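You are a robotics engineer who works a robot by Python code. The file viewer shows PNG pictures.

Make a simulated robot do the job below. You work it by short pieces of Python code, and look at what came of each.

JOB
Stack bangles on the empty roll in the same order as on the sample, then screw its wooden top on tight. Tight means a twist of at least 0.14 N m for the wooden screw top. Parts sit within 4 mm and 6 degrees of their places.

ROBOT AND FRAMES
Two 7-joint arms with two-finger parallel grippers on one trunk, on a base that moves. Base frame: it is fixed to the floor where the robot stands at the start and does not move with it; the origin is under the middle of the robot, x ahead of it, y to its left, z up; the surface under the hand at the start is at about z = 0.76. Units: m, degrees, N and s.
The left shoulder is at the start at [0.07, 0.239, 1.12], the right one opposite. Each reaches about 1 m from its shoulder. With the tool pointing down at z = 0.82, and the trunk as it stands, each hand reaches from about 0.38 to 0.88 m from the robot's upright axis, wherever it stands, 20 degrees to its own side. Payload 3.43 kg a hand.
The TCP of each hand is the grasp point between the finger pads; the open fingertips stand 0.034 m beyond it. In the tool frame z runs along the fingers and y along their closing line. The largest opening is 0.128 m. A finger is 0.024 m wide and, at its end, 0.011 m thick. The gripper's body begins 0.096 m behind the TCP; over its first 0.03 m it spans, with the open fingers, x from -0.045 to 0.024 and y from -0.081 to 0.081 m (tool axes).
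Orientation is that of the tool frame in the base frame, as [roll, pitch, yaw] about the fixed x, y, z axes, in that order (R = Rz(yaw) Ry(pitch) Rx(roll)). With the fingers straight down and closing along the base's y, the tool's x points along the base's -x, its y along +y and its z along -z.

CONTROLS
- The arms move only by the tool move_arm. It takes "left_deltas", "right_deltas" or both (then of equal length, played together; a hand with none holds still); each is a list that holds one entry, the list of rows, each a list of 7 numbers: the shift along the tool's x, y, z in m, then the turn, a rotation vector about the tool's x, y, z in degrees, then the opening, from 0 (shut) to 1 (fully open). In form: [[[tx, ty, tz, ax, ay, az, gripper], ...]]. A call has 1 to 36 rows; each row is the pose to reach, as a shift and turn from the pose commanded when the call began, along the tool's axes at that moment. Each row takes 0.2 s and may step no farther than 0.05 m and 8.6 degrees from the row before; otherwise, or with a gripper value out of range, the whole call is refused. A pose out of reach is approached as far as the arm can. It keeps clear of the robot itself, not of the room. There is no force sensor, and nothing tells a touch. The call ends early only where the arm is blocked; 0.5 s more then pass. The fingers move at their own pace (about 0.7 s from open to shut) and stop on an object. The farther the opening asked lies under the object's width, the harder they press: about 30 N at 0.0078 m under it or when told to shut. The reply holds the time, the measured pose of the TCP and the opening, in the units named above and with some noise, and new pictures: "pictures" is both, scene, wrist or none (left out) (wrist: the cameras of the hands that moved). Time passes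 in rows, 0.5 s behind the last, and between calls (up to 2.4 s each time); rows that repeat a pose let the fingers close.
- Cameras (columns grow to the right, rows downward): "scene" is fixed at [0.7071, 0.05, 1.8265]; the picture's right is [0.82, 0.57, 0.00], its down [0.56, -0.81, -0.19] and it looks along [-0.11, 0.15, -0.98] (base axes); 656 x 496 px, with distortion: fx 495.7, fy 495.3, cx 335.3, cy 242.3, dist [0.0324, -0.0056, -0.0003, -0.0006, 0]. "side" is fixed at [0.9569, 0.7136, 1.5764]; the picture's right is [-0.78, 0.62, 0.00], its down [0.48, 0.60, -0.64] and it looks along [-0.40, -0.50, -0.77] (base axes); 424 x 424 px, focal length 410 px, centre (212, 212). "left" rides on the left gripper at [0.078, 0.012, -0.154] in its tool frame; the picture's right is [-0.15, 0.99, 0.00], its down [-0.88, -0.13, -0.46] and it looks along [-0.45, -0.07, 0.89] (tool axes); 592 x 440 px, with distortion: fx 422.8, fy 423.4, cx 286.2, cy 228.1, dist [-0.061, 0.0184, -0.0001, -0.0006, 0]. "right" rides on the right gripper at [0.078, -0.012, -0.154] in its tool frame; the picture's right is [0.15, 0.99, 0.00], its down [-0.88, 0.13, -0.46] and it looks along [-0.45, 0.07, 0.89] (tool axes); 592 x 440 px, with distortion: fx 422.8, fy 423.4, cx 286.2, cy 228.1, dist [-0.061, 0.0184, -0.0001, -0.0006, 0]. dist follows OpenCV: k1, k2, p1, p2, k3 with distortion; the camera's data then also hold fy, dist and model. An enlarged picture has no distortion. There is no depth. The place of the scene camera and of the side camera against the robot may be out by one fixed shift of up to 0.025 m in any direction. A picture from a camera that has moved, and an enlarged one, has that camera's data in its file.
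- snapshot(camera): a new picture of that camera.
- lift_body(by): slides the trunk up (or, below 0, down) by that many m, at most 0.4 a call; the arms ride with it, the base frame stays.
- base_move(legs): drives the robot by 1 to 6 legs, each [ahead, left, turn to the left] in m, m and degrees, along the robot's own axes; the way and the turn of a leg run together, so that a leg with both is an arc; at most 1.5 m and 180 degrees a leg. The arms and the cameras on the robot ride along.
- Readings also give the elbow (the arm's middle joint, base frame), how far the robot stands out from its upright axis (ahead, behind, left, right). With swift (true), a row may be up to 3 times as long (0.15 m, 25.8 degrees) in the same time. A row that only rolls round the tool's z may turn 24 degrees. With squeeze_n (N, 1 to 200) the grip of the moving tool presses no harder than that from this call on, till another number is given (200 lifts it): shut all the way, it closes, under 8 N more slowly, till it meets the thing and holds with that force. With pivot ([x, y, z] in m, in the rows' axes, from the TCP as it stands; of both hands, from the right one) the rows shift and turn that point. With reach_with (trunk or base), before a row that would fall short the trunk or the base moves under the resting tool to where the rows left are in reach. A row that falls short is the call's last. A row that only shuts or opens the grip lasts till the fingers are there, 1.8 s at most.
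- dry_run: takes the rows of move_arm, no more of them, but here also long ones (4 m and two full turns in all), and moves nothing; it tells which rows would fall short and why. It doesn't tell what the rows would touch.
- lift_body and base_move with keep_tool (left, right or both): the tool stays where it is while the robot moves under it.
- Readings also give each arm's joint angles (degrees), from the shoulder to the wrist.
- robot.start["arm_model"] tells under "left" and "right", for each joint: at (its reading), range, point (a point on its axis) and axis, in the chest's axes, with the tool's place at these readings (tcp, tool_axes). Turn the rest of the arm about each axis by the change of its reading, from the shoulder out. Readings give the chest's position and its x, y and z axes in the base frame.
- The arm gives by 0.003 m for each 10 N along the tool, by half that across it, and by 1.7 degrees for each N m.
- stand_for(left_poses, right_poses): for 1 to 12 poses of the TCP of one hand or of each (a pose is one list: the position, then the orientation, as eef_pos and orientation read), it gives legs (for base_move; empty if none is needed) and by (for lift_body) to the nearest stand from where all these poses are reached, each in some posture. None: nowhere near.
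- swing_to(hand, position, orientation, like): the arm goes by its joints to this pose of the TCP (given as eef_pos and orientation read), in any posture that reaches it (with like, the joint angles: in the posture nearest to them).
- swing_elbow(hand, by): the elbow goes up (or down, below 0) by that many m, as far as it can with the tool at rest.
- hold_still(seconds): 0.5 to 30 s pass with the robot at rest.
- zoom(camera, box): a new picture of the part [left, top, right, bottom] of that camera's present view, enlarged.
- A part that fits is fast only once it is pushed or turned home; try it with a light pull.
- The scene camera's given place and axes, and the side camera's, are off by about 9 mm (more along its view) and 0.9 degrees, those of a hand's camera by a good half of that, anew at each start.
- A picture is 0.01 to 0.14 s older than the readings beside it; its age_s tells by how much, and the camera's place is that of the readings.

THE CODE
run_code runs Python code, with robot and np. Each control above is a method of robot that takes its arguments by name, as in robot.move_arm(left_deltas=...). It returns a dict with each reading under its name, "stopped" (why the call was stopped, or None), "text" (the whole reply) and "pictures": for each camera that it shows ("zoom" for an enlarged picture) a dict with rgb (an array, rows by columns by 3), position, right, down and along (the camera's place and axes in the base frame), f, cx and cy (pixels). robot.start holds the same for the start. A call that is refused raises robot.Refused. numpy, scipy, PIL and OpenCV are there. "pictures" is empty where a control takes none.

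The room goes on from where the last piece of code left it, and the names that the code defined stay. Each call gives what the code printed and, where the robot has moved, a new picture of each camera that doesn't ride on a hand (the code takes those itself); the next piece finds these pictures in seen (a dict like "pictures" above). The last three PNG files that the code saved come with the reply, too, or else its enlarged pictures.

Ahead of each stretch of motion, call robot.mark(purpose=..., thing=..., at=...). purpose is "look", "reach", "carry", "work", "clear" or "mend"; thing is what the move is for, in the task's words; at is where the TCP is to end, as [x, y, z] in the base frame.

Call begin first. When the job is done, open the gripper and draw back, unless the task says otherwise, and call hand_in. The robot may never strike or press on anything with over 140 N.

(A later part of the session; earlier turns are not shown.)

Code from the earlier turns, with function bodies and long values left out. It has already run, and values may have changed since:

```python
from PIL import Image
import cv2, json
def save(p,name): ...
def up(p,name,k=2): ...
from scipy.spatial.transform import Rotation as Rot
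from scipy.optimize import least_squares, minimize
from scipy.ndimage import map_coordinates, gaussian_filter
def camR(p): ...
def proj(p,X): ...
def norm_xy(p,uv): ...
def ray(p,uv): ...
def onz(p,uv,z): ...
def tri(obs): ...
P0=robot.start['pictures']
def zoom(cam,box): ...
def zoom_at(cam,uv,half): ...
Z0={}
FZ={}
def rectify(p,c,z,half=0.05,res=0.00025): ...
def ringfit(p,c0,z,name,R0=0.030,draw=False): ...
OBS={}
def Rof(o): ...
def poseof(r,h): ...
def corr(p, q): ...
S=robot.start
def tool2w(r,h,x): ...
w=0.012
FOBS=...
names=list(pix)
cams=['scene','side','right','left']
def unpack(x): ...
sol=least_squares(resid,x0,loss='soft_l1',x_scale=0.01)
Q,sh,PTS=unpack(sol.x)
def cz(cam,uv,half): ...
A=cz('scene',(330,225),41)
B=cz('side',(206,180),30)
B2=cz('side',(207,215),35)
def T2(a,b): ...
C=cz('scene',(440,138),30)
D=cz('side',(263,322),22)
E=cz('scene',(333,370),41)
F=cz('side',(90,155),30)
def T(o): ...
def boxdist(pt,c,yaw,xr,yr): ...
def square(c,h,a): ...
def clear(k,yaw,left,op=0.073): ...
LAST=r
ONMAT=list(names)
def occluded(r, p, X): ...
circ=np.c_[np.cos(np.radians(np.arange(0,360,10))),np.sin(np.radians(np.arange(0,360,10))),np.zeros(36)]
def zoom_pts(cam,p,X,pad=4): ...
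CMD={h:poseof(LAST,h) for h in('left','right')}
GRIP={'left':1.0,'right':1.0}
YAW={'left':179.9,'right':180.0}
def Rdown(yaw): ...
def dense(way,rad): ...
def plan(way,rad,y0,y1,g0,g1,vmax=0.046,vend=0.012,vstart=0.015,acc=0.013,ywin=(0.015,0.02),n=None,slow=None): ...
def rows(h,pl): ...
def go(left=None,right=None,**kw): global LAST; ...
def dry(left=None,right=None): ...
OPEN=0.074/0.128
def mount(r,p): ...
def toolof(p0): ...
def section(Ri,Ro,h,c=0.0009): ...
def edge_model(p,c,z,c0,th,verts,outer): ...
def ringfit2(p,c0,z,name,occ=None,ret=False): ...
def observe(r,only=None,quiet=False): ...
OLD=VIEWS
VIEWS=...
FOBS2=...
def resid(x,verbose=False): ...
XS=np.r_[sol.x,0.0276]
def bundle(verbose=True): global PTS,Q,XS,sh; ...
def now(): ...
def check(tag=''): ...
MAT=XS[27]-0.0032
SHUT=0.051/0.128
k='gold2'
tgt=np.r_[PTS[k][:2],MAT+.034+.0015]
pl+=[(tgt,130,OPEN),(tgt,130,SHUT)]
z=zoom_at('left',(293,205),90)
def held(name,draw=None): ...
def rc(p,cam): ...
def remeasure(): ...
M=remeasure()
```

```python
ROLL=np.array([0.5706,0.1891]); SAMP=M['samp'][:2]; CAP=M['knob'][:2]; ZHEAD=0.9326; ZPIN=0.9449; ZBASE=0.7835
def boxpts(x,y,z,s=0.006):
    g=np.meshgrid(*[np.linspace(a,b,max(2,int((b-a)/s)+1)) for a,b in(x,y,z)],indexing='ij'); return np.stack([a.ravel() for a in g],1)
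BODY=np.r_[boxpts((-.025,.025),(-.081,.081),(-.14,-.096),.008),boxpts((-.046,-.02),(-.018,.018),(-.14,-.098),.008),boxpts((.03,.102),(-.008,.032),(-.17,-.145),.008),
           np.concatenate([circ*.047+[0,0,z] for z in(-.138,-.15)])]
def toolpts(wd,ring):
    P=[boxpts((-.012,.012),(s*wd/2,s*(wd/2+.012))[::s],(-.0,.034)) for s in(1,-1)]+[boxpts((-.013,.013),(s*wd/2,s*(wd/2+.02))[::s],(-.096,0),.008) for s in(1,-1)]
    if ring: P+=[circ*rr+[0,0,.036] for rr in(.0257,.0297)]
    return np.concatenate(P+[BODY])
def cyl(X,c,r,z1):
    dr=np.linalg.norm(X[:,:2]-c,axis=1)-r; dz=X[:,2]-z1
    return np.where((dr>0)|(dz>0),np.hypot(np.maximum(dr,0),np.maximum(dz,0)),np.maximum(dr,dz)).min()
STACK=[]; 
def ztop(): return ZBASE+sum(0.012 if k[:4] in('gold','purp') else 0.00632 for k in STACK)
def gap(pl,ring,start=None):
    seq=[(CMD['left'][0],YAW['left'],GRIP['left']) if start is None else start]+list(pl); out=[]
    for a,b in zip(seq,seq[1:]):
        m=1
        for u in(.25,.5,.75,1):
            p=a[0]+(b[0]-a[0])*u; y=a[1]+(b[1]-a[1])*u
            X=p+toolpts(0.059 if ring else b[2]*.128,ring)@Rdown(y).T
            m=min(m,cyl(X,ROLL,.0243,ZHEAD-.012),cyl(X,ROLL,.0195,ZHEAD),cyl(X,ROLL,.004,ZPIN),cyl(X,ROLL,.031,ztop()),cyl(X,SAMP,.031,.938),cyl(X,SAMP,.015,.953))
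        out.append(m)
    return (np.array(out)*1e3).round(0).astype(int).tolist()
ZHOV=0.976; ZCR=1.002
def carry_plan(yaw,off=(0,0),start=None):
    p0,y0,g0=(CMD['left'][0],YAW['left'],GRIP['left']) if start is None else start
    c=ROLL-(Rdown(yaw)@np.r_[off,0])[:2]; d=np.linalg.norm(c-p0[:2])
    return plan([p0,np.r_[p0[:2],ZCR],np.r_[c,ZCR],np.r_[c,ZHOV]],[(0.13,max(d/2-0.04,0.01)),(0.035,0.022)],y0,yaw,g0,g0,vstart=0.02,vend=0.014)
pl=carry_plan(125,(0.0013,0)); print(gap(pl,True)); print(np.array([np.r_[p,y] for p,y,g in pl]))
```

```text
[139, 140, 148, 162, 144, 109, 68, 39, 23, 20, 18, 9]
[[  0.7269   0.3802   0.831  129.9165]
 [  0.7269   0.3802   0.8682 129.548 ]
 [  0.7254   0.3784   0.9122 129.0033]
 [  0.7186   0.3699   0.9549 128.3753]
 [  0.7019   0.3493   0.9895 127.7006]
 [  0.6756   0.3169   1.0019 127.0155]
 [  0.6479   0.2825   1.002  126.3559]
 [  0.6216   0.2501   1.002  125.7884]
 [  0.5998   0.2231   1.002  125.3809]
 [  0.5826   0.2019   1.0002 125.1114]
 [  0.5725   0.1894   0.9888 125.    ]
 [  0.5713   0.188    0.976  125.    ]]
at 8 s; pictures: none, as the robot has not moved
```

```python
robot.mark(purpose='carry',thing='gold bangle (1st)',at=[float(ROLL[0]),float(ROLL[1]),0.856])
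r=go(pl); t,R=check()
off,z,f=held('gold2'); up(z,'a.png',2)
up(cz('side',(206,175),35),'b.png',2)
left_=[k for k in names if k!='gold2']
for k in ['red6','white2','red5','green2','red2','red3','white1','gold1']:
    print(k.ljust(7),' '.join('%d:%d/%d'%(y,clear(k,y,left_)[0]*1e3,gap([(np.r_[PTS[k][:2],.805],y,OPEN)],False,(np.r_[PTS[k][:2],.86],y,OPEN))[0]) for y in range(90,291,10)))
```

```text
left n=12 t=11.1 at [0.5719 0.1865 0.9734] err [ 0.6 -1.5 -2.6] [ 0.22  0.03 -0.1 ] w 0.0579 J [97.0, 45.2, -80.9, 135.1, 103.5, -96.5, 36.0] chest z 1.1208 
 true [0.5714 0.1851 0.972 ] err [ 0.08 -2.91 -3.96] [ 0.26  0.06 -0.17]
held gold2 tool mm [ 1.52  0.11 28.51] by size [ 0.07 -0.07 32.07] Ro 28.79 Ri 25.60 242 191 world [0.5706 0.1866 0.9435]
red6    90:3/50 100:5/48 110:8/34 120:12/22 130:8/15 140:5/15 150:3/18 160:2/16 170:3/14 180:2/18 190:2/29 200:3/42 210:7/42 220:11/27 230:6/18 240:3/17 250:4/17 260:4/13 270:3/19 280:5/30 290:8/34
white2  90:0/5 100:0/18 110:0/31 120:0/34 130:2/22 140:9/12 150:16/6 160:16/5 170:12/5 180:12/16 190:13/23 200:7/23 210:1/10 220:0/0 230:0/1 240:0/3 250:0/2 260:0/-1 270:0/5 280:0/18 290:0/31
red5    90:14/31 100:14/34 110:16/34 120:13/31 130:5/33 140:-1/40 150:-7/52 160:-9/57 170:-7/41 180:-8/30 190:-8/25 200:-4/25 210:2/22 220:10/25 230:12/35 240:15/51 250:13/41 260:15/33 270:14/31 280:14/34 290:16/34
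green2  90:3/59 100:5/60 110:10/59 120:17/57 130:17/58 140:10/51 150:6/38 160:5/28 170:6/22 180:5/23 190:5/25 200:8/24 210:14/22 220:11/27 230:6/37 240:3/50 250:4/43 260:4/29 270:3/21 280:5/20 290:10/19
red2    90:5/23 100:5/21 110:8/20 120:13/19 130:9/23 140:9/35 150:10/43 160:9/32 170:9/25 180:13/25 190:14/28 200:15/27 210:18/24 220:17/28 230:10/37 240:6/50 250:5/57 260:6/59 270:5/61 280:5/63 290:8/62
red3    90:5/27 100:5/26 110:8/28 120:14/29 130:21/28 140:22/26 150:16/27 160:9/26 170:2/13 180:0/0 190:0/-9 200:0/-7 210:0/-5 220:0/-7 230:0/-9 240:1/-1 250:5/12 260:6/26 270:5/19 280:5/12 290:8/-3
white1  90:5/-3 100:5/-3 110:8/-3 120:1/-3 130:0/3 140:0/7 150:0/-4 160:0/-18 170:0/-27 180:0/-24 190:0/-24 200:0/-25 210:0/-20 220:0/-6 230:2/6 240:6/11 250:5/8 260:6/9 270:5/11 280:5/11 290:8/9
gold1   90:30/37 100:22/24 110:15/11 120:9/2 130:4/0 140:1/3 150:0/3 160:0/0 170:0/3 180:1/13 190:9/27 200:16/28 210:22/15 220:29/7 230:31/-2 240:34/-2 250:39/-3 260:38/3 270:30/13 280:22/23 290:15/11
at 11 s; pictures: scene, side, a.png, b.png
```

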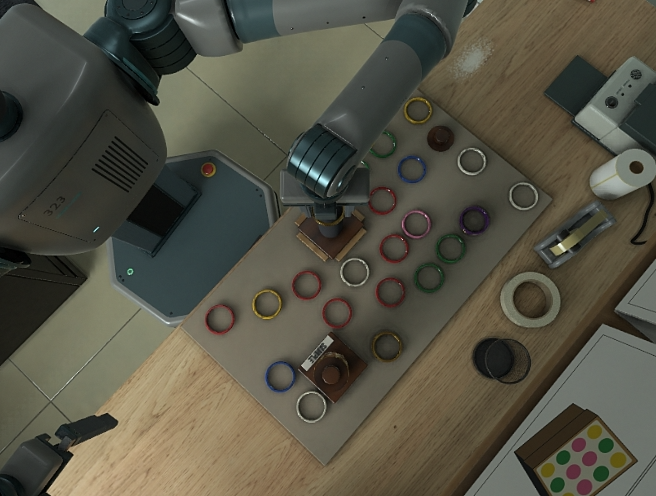

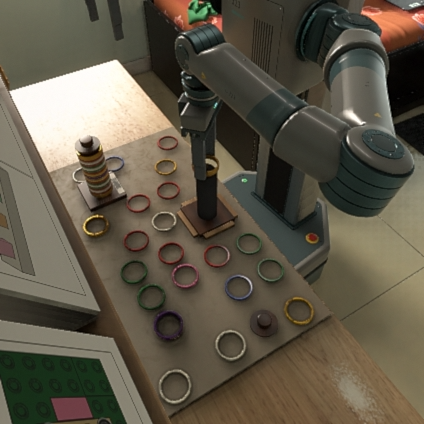

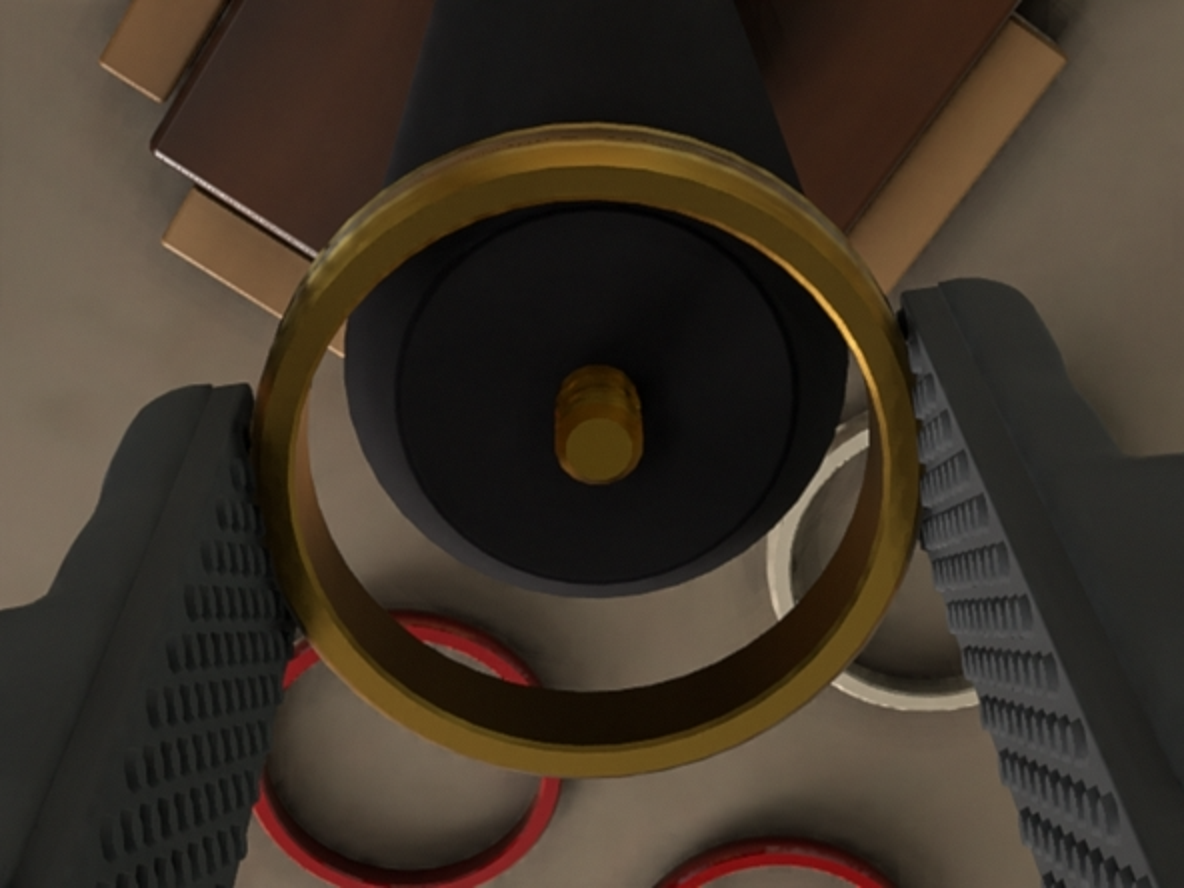

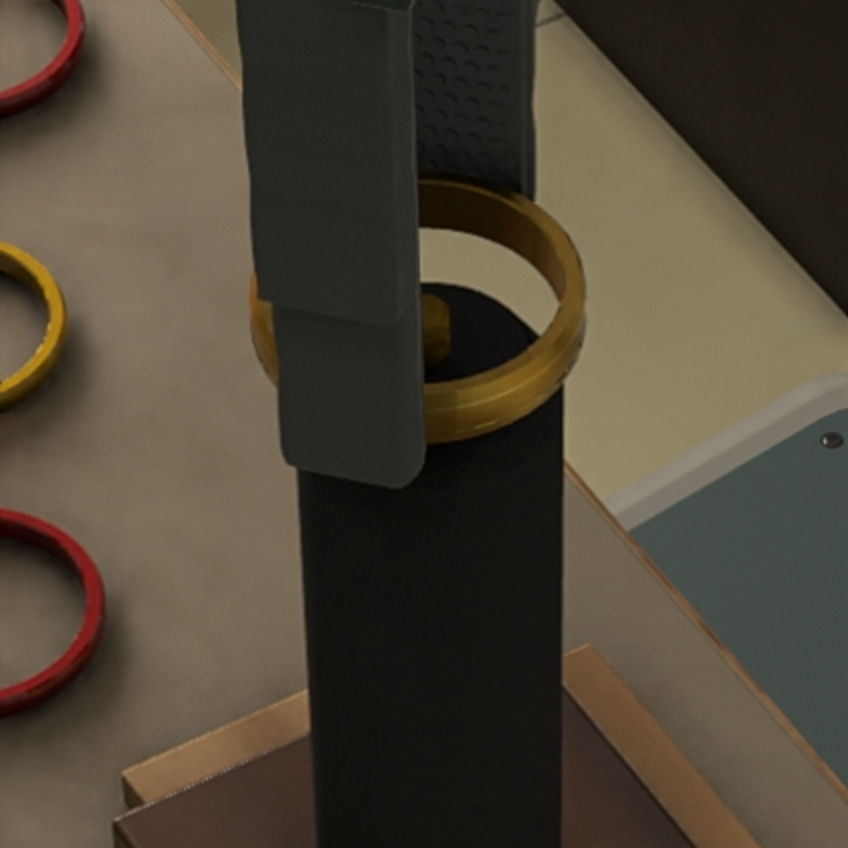

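```python
def rollfit(z,c0,zz,R0=0.0188,occ=None):
    img=z['rgb'].astype(np.float32).mean(-1); th=np.radians(np.arange(0,360,2)); c=np.array(c0,float); R=R0
    for win in(0.003,0.0015,0.0008):
        rr=np.arange(R-win-.001,R+win+.001,0.00005)
        X=np.stack([c[0]+np.outer(np.cos(th),rr),c[1]+np.outer(np.sin(th),rr),np.full((len(th),len(rr)),zz)],-1)
        uv=proj(z,X).astype(np.float32); pol=np.log(cv2.remap(img,uv[...,0],uv[...,1],cv2.INTER_LINEAR)+3)
        D2=gaussian_filter(pol,(1.5,5),order=(0,2),mode=('wrap','nearest')); sm=gaussian_filter(pol,(0,20)); D2[sm>np.log(55)]=-1
        D2[:,abs(rr-R)>win]=-1; j=D2.argmax(1); ok=D2.max(1)>0
        Pp=c+rr[j][:,None]*np.c_[np.cos(th),np.sin(th)]; Pp=Pp[ok]
        s=least_squares(lambda q:np.linalg.norm(Pp-q[:2],axis=1)-q[2],np.r_[c,R],loss='cauchy',f_scale=0.0001,x_scale=1e-3); c,R=s.x[:2],s.x[2]
    return np.r_[c,zz],R,int((abs(s.fun)<0.0002).sum())
def pinfit(z,c0):
    X=np.r_[c0,ZHEAD+.006]; uv=proj(z,X); rad=0.012*z['f']/np.linalg.norm(X-z['position'])
    im=z['rgb'].astype(float); yy,xx=np.mgrid[:im.shape[0],:im.shape[1]]
    m=(im[...,0]-im[...,2]>12)&(np.hypot(xx-uv[0],yy-uv[1])<rad)
    return onz(z,(xx[m].mean(),yy[m].mean()),ZHEAD+.0057)
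t,R=toolof({**z,**{a:robot.snapshot(camera='left')['pictures']['left'][a] for a in('position','right','down','along')}})
pc=pinfit(z,ROLL); Xh,Rh,n=rollfit(z,pc[:2],ZHEAD)
print('pin',pc,'head',Xh,Rh,n,'tool',R.T@(Xh-t)*1e3,'pin top',onz(z,(599/2,450/2),ZPIN))
a=rc(A,'scene'); b=rc(B,'side')
Xa,Ra,na=rollfit(a,ROLL,ZHEAD); Xb,Rb,nb_=rollfit(b,ROLL,ZHEAD); print(Xa,Ra,na,Xb,Rb,nb_)
print('tri',tri([(z,proj(z,Xh)),(a,proj(a,Xa)),(b,proj(b,Xb))]))
print('roll width',np.linalg.norm(onz(z,(345/2,365/2),ZHEAD-.012)-onz(z,(848/2,350/2),ZHEAD-.012)))
print('base corner',onz(z,(152/2,150/2),ZBASE),onz(a,(514/1.5,686/1.5),ZBASE),onz(a,(200/1.5,408/1.5),ZBASE))
p=observe(LAST)
```

```text
pin [0.5704 0.1889 0.9383] head [0.5703 0.189  0.9326] 0.018532616878817645 180 tool [ 3.6451  1.2372 39.4579] pin top [0.5704 0.1891 0.9449]
[0.5707 0.1888 0.9326] 0.018816967502312883 180 [0.5708 0.1892 0.9326] 0.018566030759832416 136
tri [0.5705 0.1889 0.9321]
roll width 0.04940063470249644
base corner [0.5159 0.1466 0.7835] [0.6131 0.1336 0.7835] [0.5171 0.1458 0.7835]
  red3 [-1.2  0.5] Ro 29.15 Ri 25.90 360 262 0.14
  red5 [-1.  -0.6] Ro 29.17 Ri 25.86 357 292 0.08
  green4 [-1.7 -0.7] Ro 29.32 Ri 25.81 359 298 0.10
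  pink [-0.8 -1. ] Ro 29.69 Ri 25.51 360 312 0.11
at 11 s; pictures: 168_zoom.png, 169_zoom.png, 170_zoom.png
```

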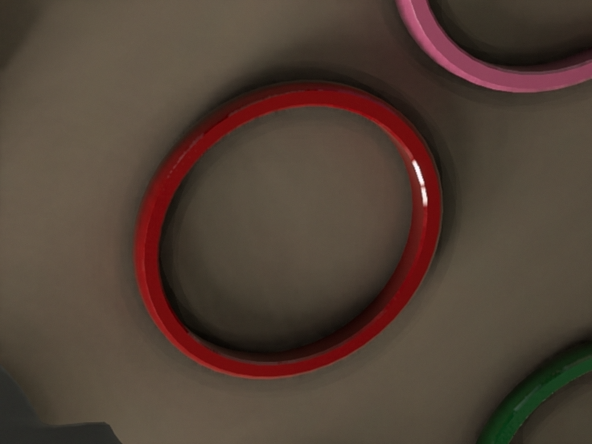

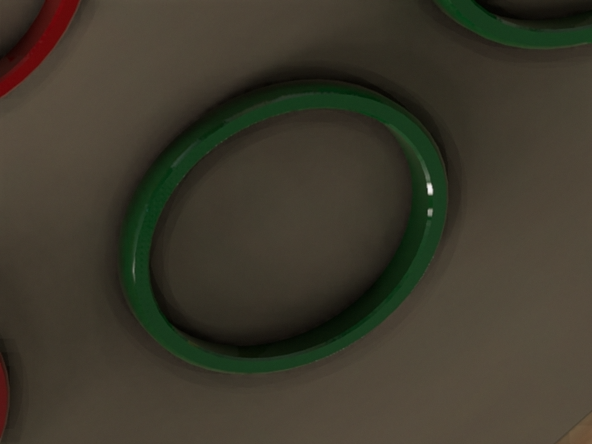

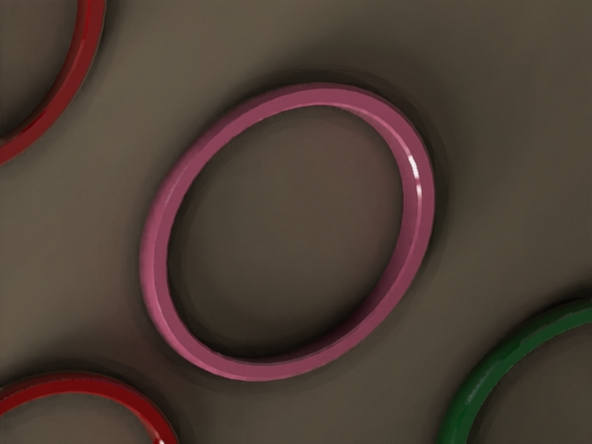

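```python
def fuse(r=None):
    r=r or LAST; t,R=now(); t2,R2=poseof(r,'left')
    return (t+t2)/2,Rot.from_matrix([R,R2]).mean().as_matrix()
tf,Rf=fuse()
CMD['left']=(tf,Rot.from_rotvec(np.radians([0.25,0.12,-0.08])).as_matrix()@CMD['left'][1])
c=tf[:2]+(Rf@np.array([0.0022,0.0011,0]))[:2]; print(c)
def down_plan(c,zend,yaw,g):
    z0=CMD['left'][0][2]; zs=[z0-0.006,z0-0.018]; n=int(np.ceil((zs[-1]-zend)/0.028))
    if zend>zs[-1]-0.004: zs=[(z0+zend)/2,zend]
    else:
        u=np.arange(1,n+2)/(n+1); zs+=list(zs[-1]+(zend-zs[-1])*(0.55*u+0.45*np.sin(u*np.pi/2)))
    return [(np.r_[c,zq],yaw,g) for zq in zs]
pl=down_plan(c,0.857,125,SHUT); print([round(q[0][2],3) for q in pl])
r=go(pl); check()
off,z,f=held('gold2'); up(z,'a.png',1.5)
up(cz('side',(207,205),40),'b.png',2)
```

```text
[0.5713 0.1882]
[np.float64(0.967), np.float64(0.955), np.float64(0.93), np.float64(0.907), np.float64(0.887), np.float64(0.87), np.float64(0.857)]
left n=7 t=13.1 at [0.5712 0.1885 0.8597] err [-0.1  0.3  2.7] [-0.06  0.08 -0.1 ] w 0.0579 J [85.7, 46.2, -89.2, 136.9, 86.2, -90.6, 35.7] chest z 1.1183 
 true [0.572  0.1859 0.8614] err [ 0.72 -2.38  4.36] [-0.07  0.05 -0.12]
held gold2 tool mm [ 1.76  0.24 28.5 ] by size [ 2.02  0.27 27.86] Ro 29.84 Ri 25.80 134 110 world [0.5712 0.1874 0.8329]
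at 13 s; pictures: scene, side, a.png, b.png
```

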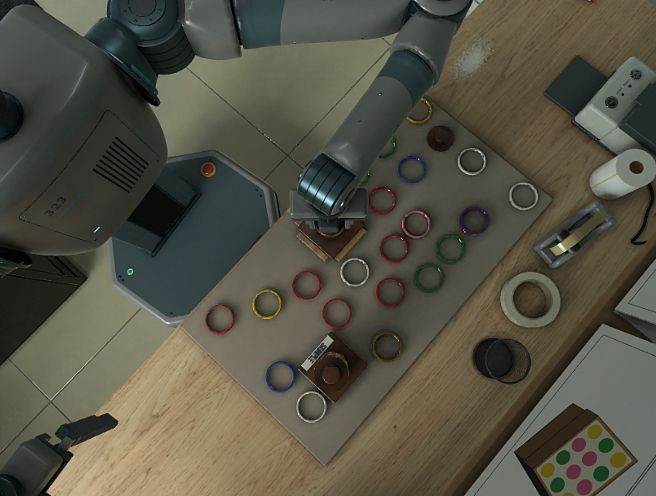

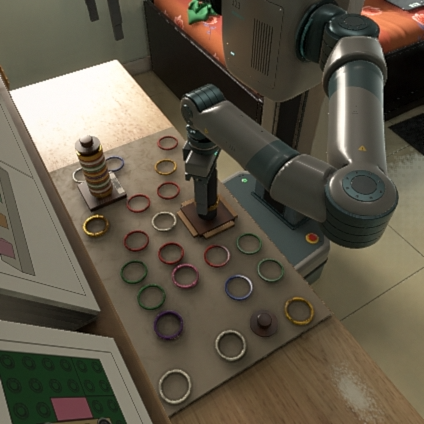

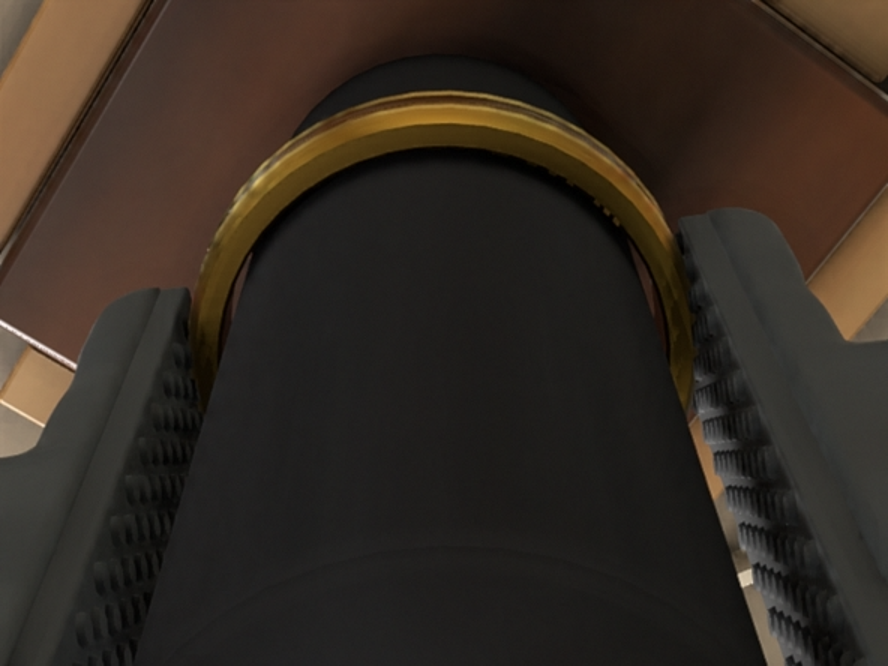

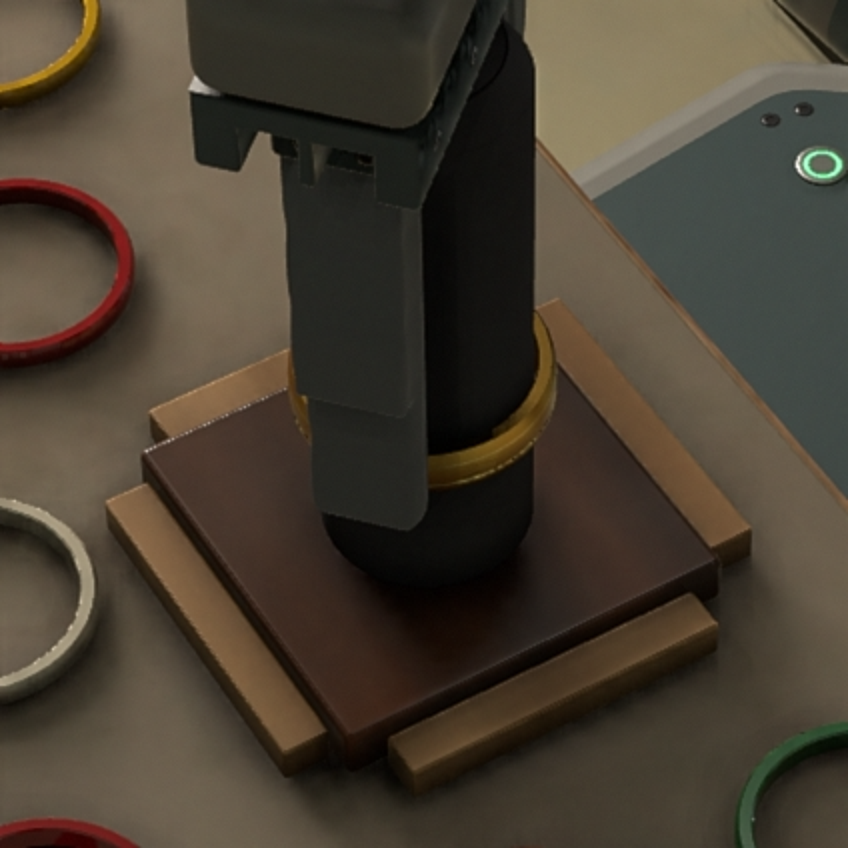

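```python
def reach_plan(k,yaw,zend,c=None,g=None):
    p0=CMD['left'][0]; c=PTS[k][:2] if c is None else c; d=np.linalg.norm(c-p0[:2])
    zc=max(ZCR,0)
    return plan([p0,np.r_[p0[:2],zc],np.r_[c,zc],np.r_[c,zend]],[(0.02,0.03),(max(d/2-0.035,0.01),0.12)],YAW['left'],yaw,GRIP['left'],g or OPEN,vstart=0.02,vend=0.010,ywin=(0.03,0.05))
robot.mark(purpose='clear',thing='gold bangle (1st)',at=[float(x) for x in CMD['left'][0]])
GRIP['left']=OPEN; pl=reach_plan('red6',120,MAT+.034+.025); print(gap(pl,False))
pl=[(CMD['left'][0],125,OPEN)]
r=go(pl); STACK.append('gold2')
up(cz('side',(207,205),40),'b.png',2)
```

```text
[13, 13, 13, 16, 23, 32, 46, 45, 45, 34, 27, 23]
left n=1 t=13.8 at [0.571  0.1886 0.8593] err [-0.3  0.4  2.3] [ 0.02  0.14 -0.1 ] w 0.0738 J [85.7, 46.2, -89.2, 136.9, 86.2, -90.6, 35.6] chest z 1.1183
at 14 s; pictures: scene, side, b.png
```

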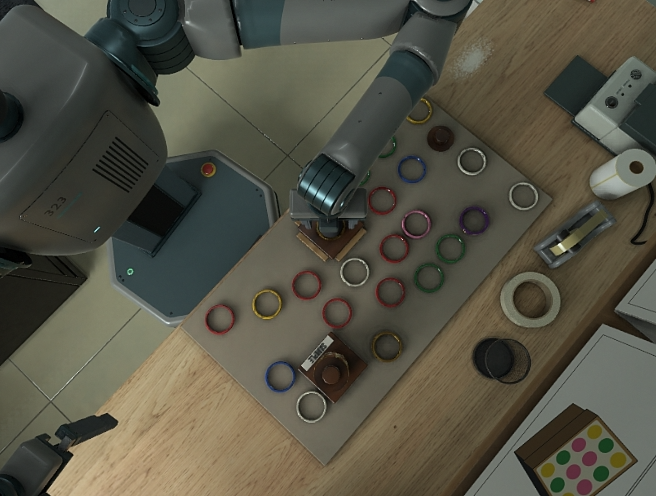

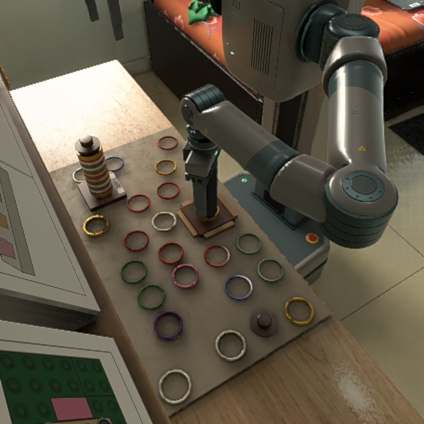

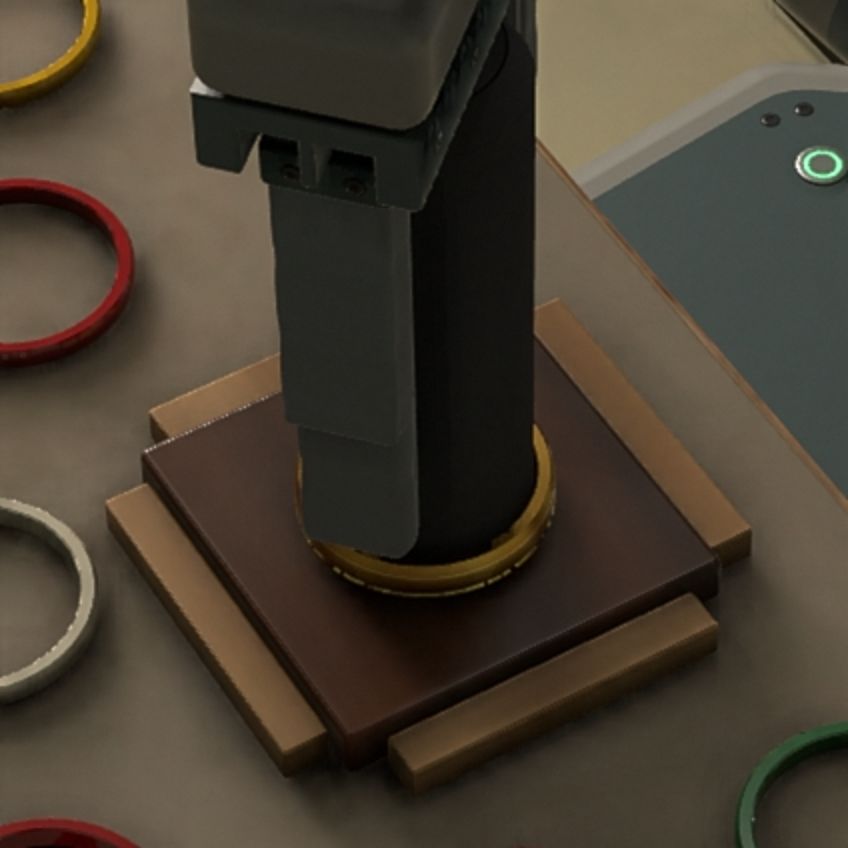

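```python
ERR=[]
def sync(tag):
    tf,Rf=fuse(); e=tf-CMD['left'][0]; er=np.degrees(Rot.from_matrix(Rf@CMD['left'][1].T).as_rotvec())
    ERR.append((tag,CMD['left'][0].copy(),YAW['left'],e,er)); print(tag,'fused',tf,'err',(e*1e3).round(1),er.round(2)); return tf,Rf
sync('low')
def target_rel(k):
    # ring k as seen in the tool frame, depth from its size and from the mat height
    o=VIEWS[-1]['obs'][k]; t,R=toolof(VIEWS[-1]['pic']); f=o[2]; cp=corr(o[0],Q['left'])['position']
    Rm=XS[29+2*len(names)]; Xs=cp+(f['c']-cp)*Rm/((f['Ro']+f['Ri'])/2)
    print('rel',k,(R.T@(f['c']-t)*1e3).round(1),'by size',(R.T@(Xs-t)*1e3).round(1))
    return R.T@(f['c']-t),R.T@(Xs-t)
k='red6'; pl=reach_plan(k,120,MAT+.034+.025-.003,c=PTS[k][:2]-[-.0003,.0005])
robot.mark(purpose='reach',thing='red bangle (2nd)',at=[float(PTS[k][0]),float(PTS[k][1]),0.805])
r=go(pl); sync('hover '+k); p=observe(r); save(p,'a.png'); target_rel(k)
```

```text
low fused [0.5714 0.1873 0.8601] err [ 0.1 -1.   3.1] [-0.    0.12 -0.12]
left n=12 t=16.7 at [0.6266 0.2983 0.8292] err [-1.9  1.1  2.9] [0.17 0.1  0.3 ] w 0.0738 J [80.7, 60.0, -87.8, 126.4, 82.6, -88.2, 6.8] chest z 1.1191 
hover red6 fused [0.6273 0.2978 0.829 ] err [-1.3  0.6  2.7] [0.21 0.07 0.31]
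  red6 [ 0.2 -0.9] Ro 29.29 Ri 25.74 360 317 0.09
  green2 [ 0.7 -1. ] Ro 29.58 Ri 25.79 357 296 0.13
rel red6 [-1.   0.  55.5] by size [-1.6 -0.  57.1]
at 17 s; pictures: scene, side, a.png
```

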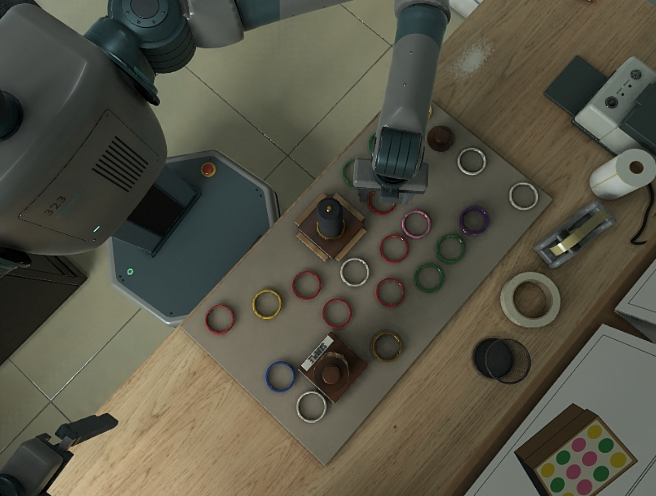

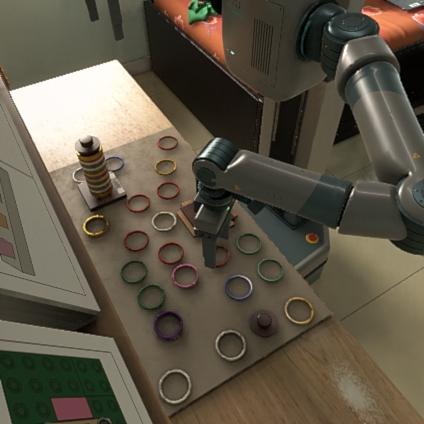

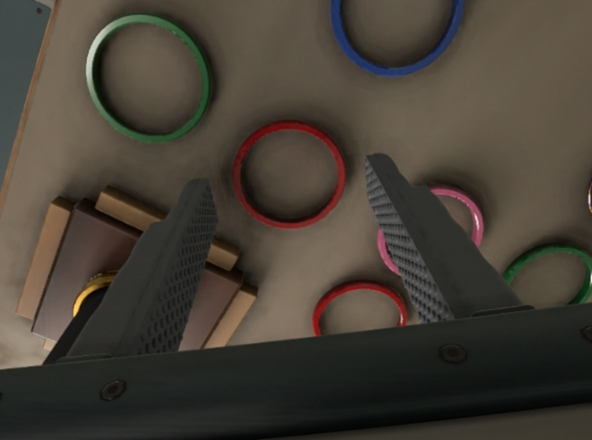

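```python
def grasp_plan(tgt,yaw):
    p0=CMD['left'][0]; d=tgt-p0
    return [(np.r_[tgt[:2],p0[2]+d[2]*u],yaw,OPEN) for u in(.5,.87,1)]+[(tgt,yaw,SHUT)]
tgt=CMD['left'][0]+Rdown(120)@np.array([-.0012,0,.0252])
r=go(grasp_plan(tgt,120)); sync('grasp '+k); ONMAT.remove(k)
off,z,f=held(k); up(z,'a.png',2)
```

```text
left n=4 t=19.1 at [0.6281 0.2981 0.8055] err [-1.   1.9  4.4] [ 0.05 -0.09  0.3 ] w 0.0578 J [78.1, 59.7, -88.6, 125.5, 79.9, -86.2, 6.4] chest z 1.1196 
grasp red6 fused [0.6279 0.2984 0.8054] err [-1.3  2.2  4.3] [ 0.05 -0.06  0.25]
held red6 tool mm [ 1.14  0.13 31.35] by size [-0.07 -0.02 34.35] Ro 29.04 Ri 25.53 244 229 world [0.6272 0.2997 0.774 ]
at 19 s; pictures: scene, side, a.png
```

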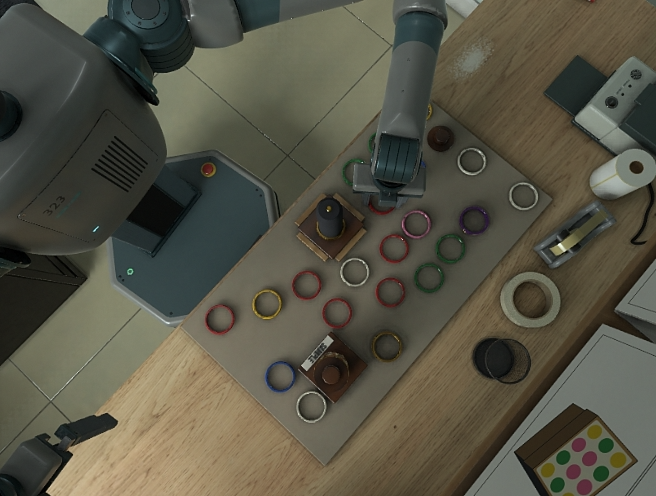

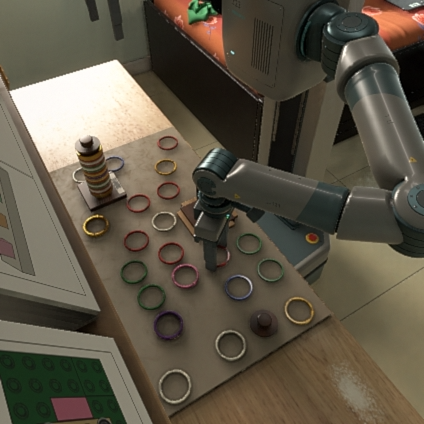

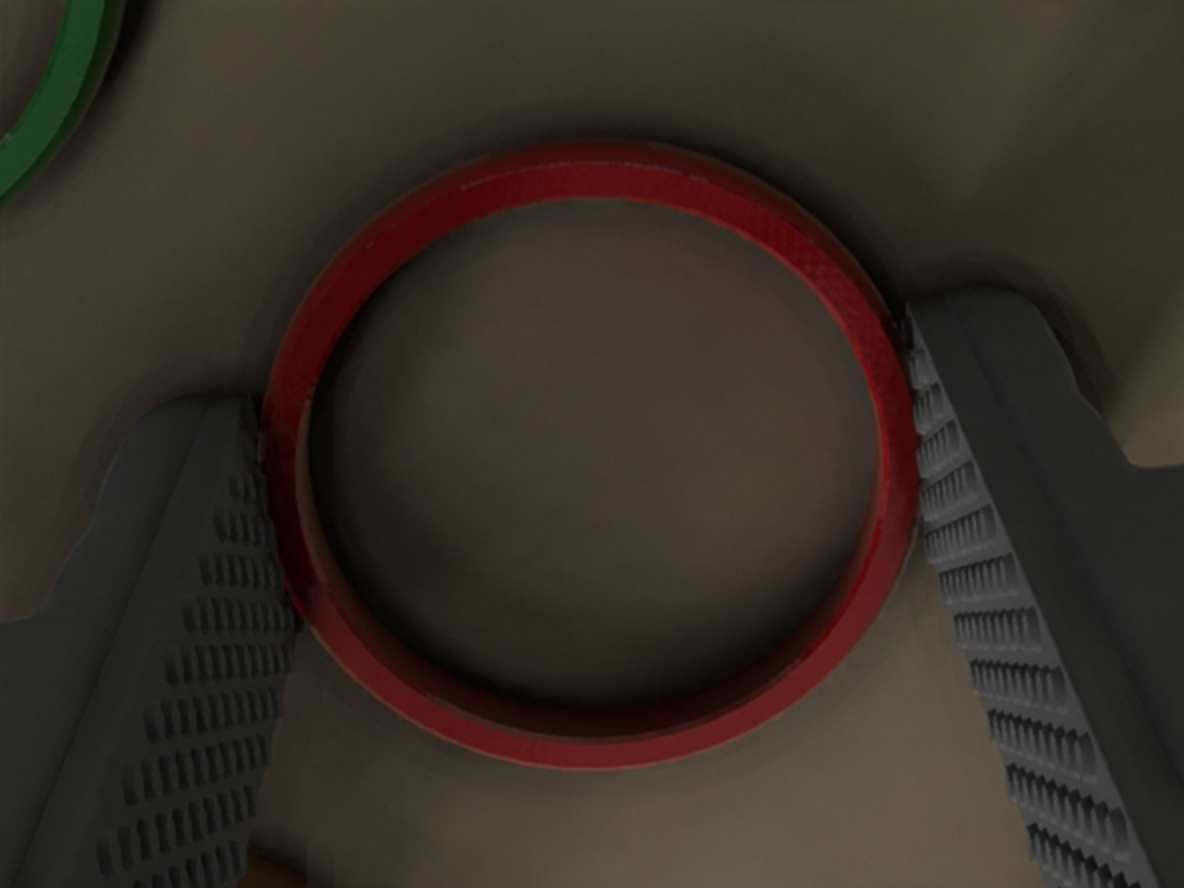

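```python
b=cz('side',(214,258),22); tf,Rf=fuse()
im=cv2.resize(b['rgb'],None,fx=2,fy=2,interpolation=cv2.INTER_CUBIC); im=np.clip(im.astype(float)*1.8,0,255).astype(np.uint8)
for X in [(.012,.029,.034),(-.012,.029,.034),(.012,.040,.034),(-.012,.040,.034)]:
    uv=proj(b,tf+Rf@np.array(X))*2+.5; cv2.circle(im,tuple(int(round(v)) for v in uv),3,(0,255,0),1)
Image.fromarray(im).save('a.png')
```

```text
at 19 s; pictures: a.png
```

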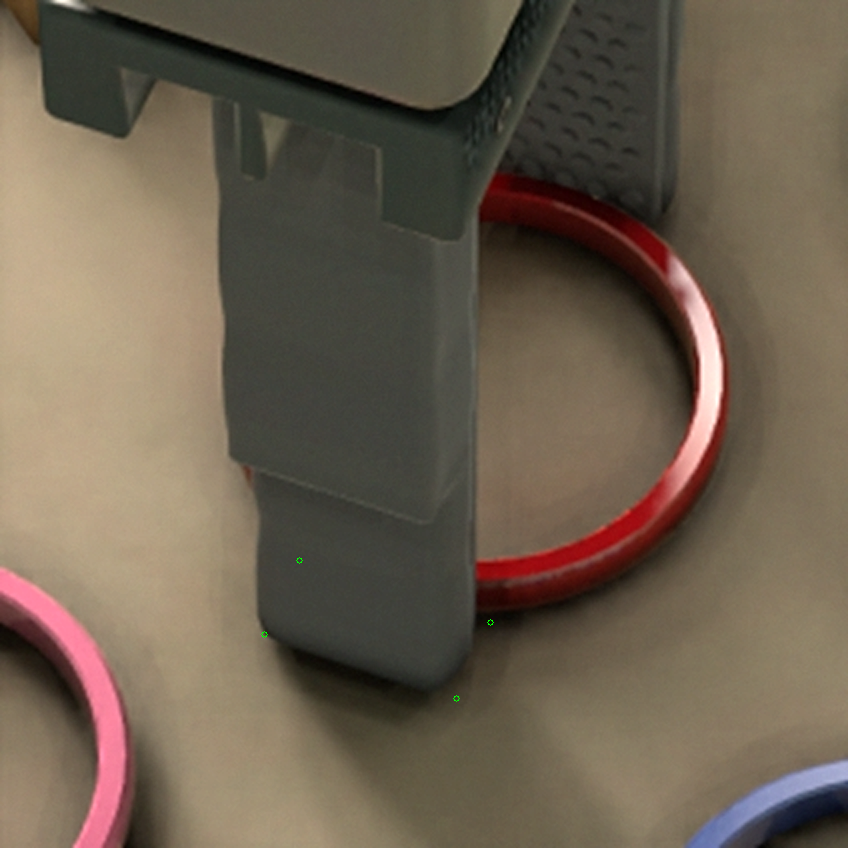

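```python
ROLL=np.array([0.5705,0.1889]); RHEAD=0.01872; ZHEAD=0.9322
def align(k):
    off,z,f=held(k); p0=robot.snapshot(camera='left')['pictures']['left']; t,R=toolof(p0)
    pc=pinfit(z,ROLL); Xh,Rh,n=rollfit(z,pc[:2],ZHEAD)
    Xs=z['position']+(Xh-z['position'])*RHEAD/Rh
    a,b=R.T@(Xh-t),R.T@(Xs-t); h=0.35*a+0.65*b
    h[:2]-=(R.T@np.array([0,0,-1.]))[:2]*0
    print('head tool',(a*1e3).round(2),'by size',(b*1e3).round(2),n,'pin',(R.T@(pc-t)*1e3).round(1))
    return off,h,z
def carry(k,yaw,offx,label):
    pl=carry_plan(yaw,(offx,0)); g=gap(pl,True); print(g)
    assert min(g[:-1])>=9,g
    robot.mark(purpose='carry',thing=label,at=[float(ROLL[0]),float(ROLL[1]),float(max(0.857,ztop()+0.037))])
    r=go(pl); sync('roll '+k); return align(k)
off,h,z=carry(k,128,0.0008,'red bangle (2nd)'); up(z,'a.png',1.5)
up(cz('side',(206,175),35),'b.png',2)
```

```text
[21, 23, 44, 48, 52, 38, 23, 20, 18, 9]
left n=10 t=22.3 at [0.568  0.1908 0.9757] err [-3.   2.5 -0.3] [0.03 0.28 0.2 ] w 0.0578 J [98.0, 46.0, -81.0, 135.2, 104.5, -96.3, 38.6] chest z 1.1178 
roll red6 fused [0.5684 0.1903 0.9763] err [-2.5  2.   0.3] [0.09 0.2  0.12]
held red6 tool mm [ 0.89  0.16 31.35] by size [-0.51 -0.01 34.82] Ro 28.87 Ri 25.56 243 160 world [0.5684 0.1906 0.9455]
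head tool [-1.98  0.37 44.64] by size [-1.81  0.39 44.23] 180 pin [-2.1  0.4 38.9]
at 22 s; pictures: scene, side, a.png, b.png
```

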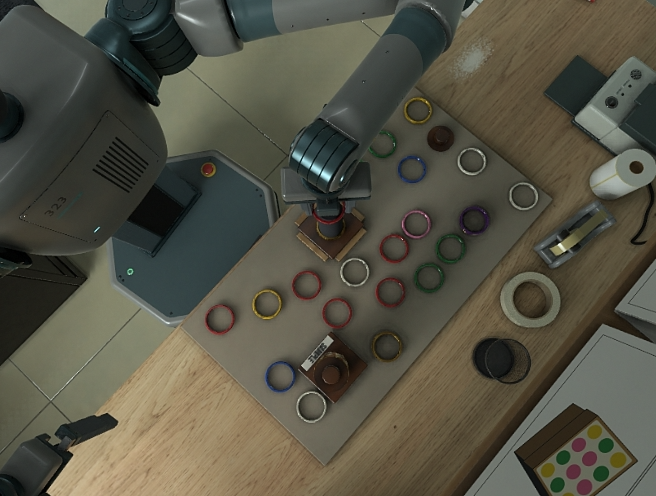

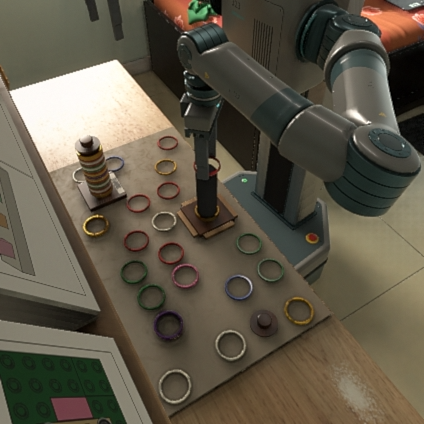

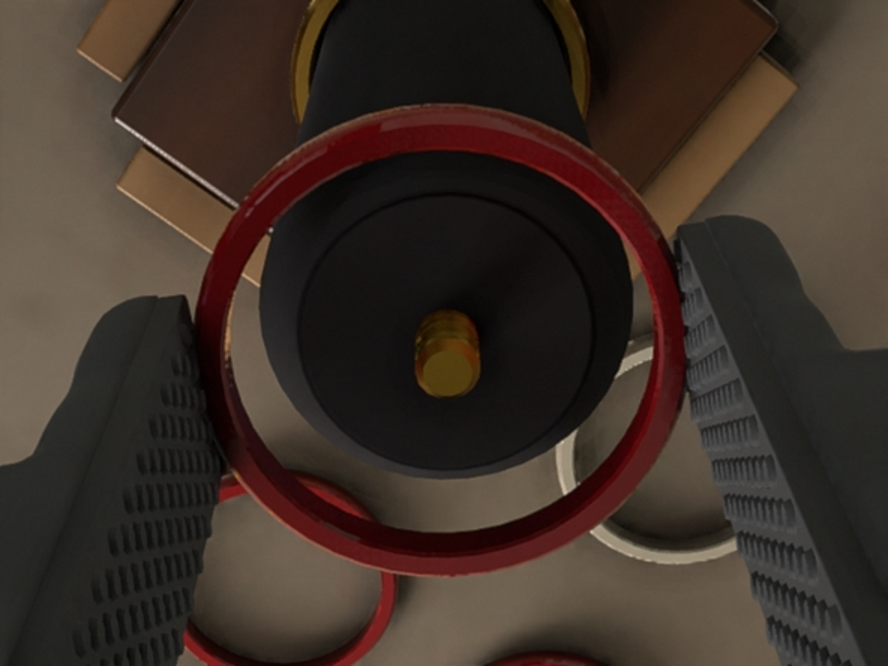

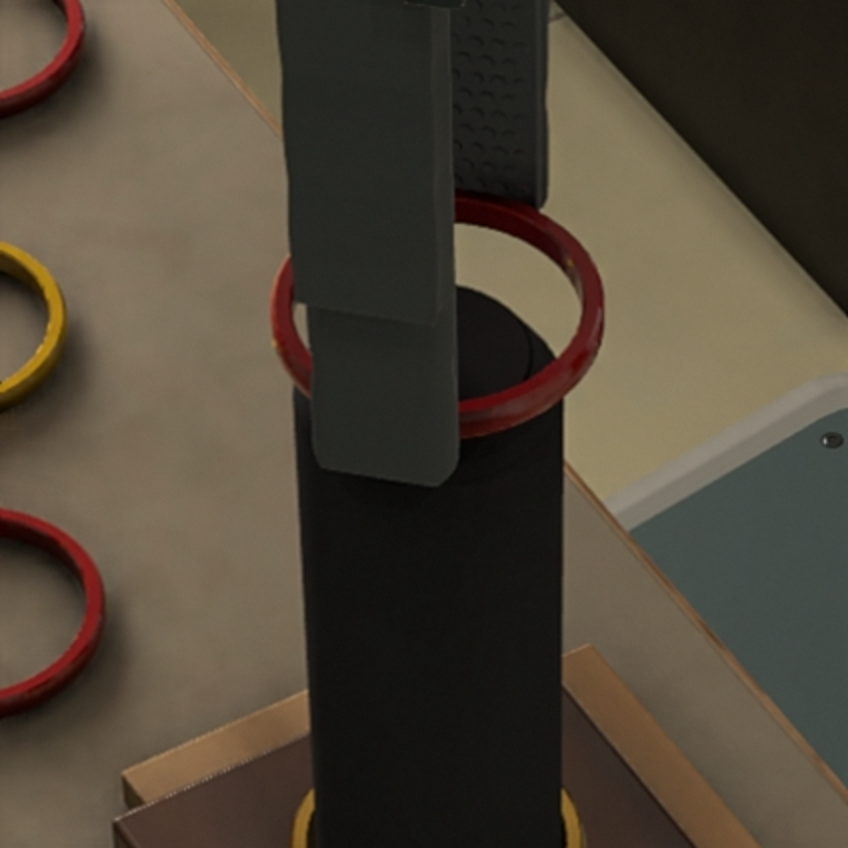

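```python
c=CMD['left'][0][:2]+(Rdown(128)@np.array([-.0012,.0003,0]))[:2]
r=go(down_plan(c,0.851,128,SHUT)); sync('low')
off,z,f=held(k); up(z,'a.png',1.5)
up(cz('side',(207,205),30),'b.png',2)
```

```text
left n=7 t=24.2 at [0.5706 0.1884 0.8513] err [-1.4  0.9  0.3] [0.03 0.28 0.2 ] w 0.0578 J [84.5, 46.2, -89.7, 136.7, 84.8, -90.3, 38.6] chest z 1.1202 
low fused [0.5711 0.1882 0.8517] err [-0.9  0.7  0.7] [0.06 0.2  0.12]
held red6 tool mm [ 0.06  0.04 31.35] by size [-1.08 -0.1  34.13] Ro 28.25 Ri 26.38 169 120 world [0.5715 0.1881 0.8208]
at 24 s; pictures: scene, side, a.png, b.png
```

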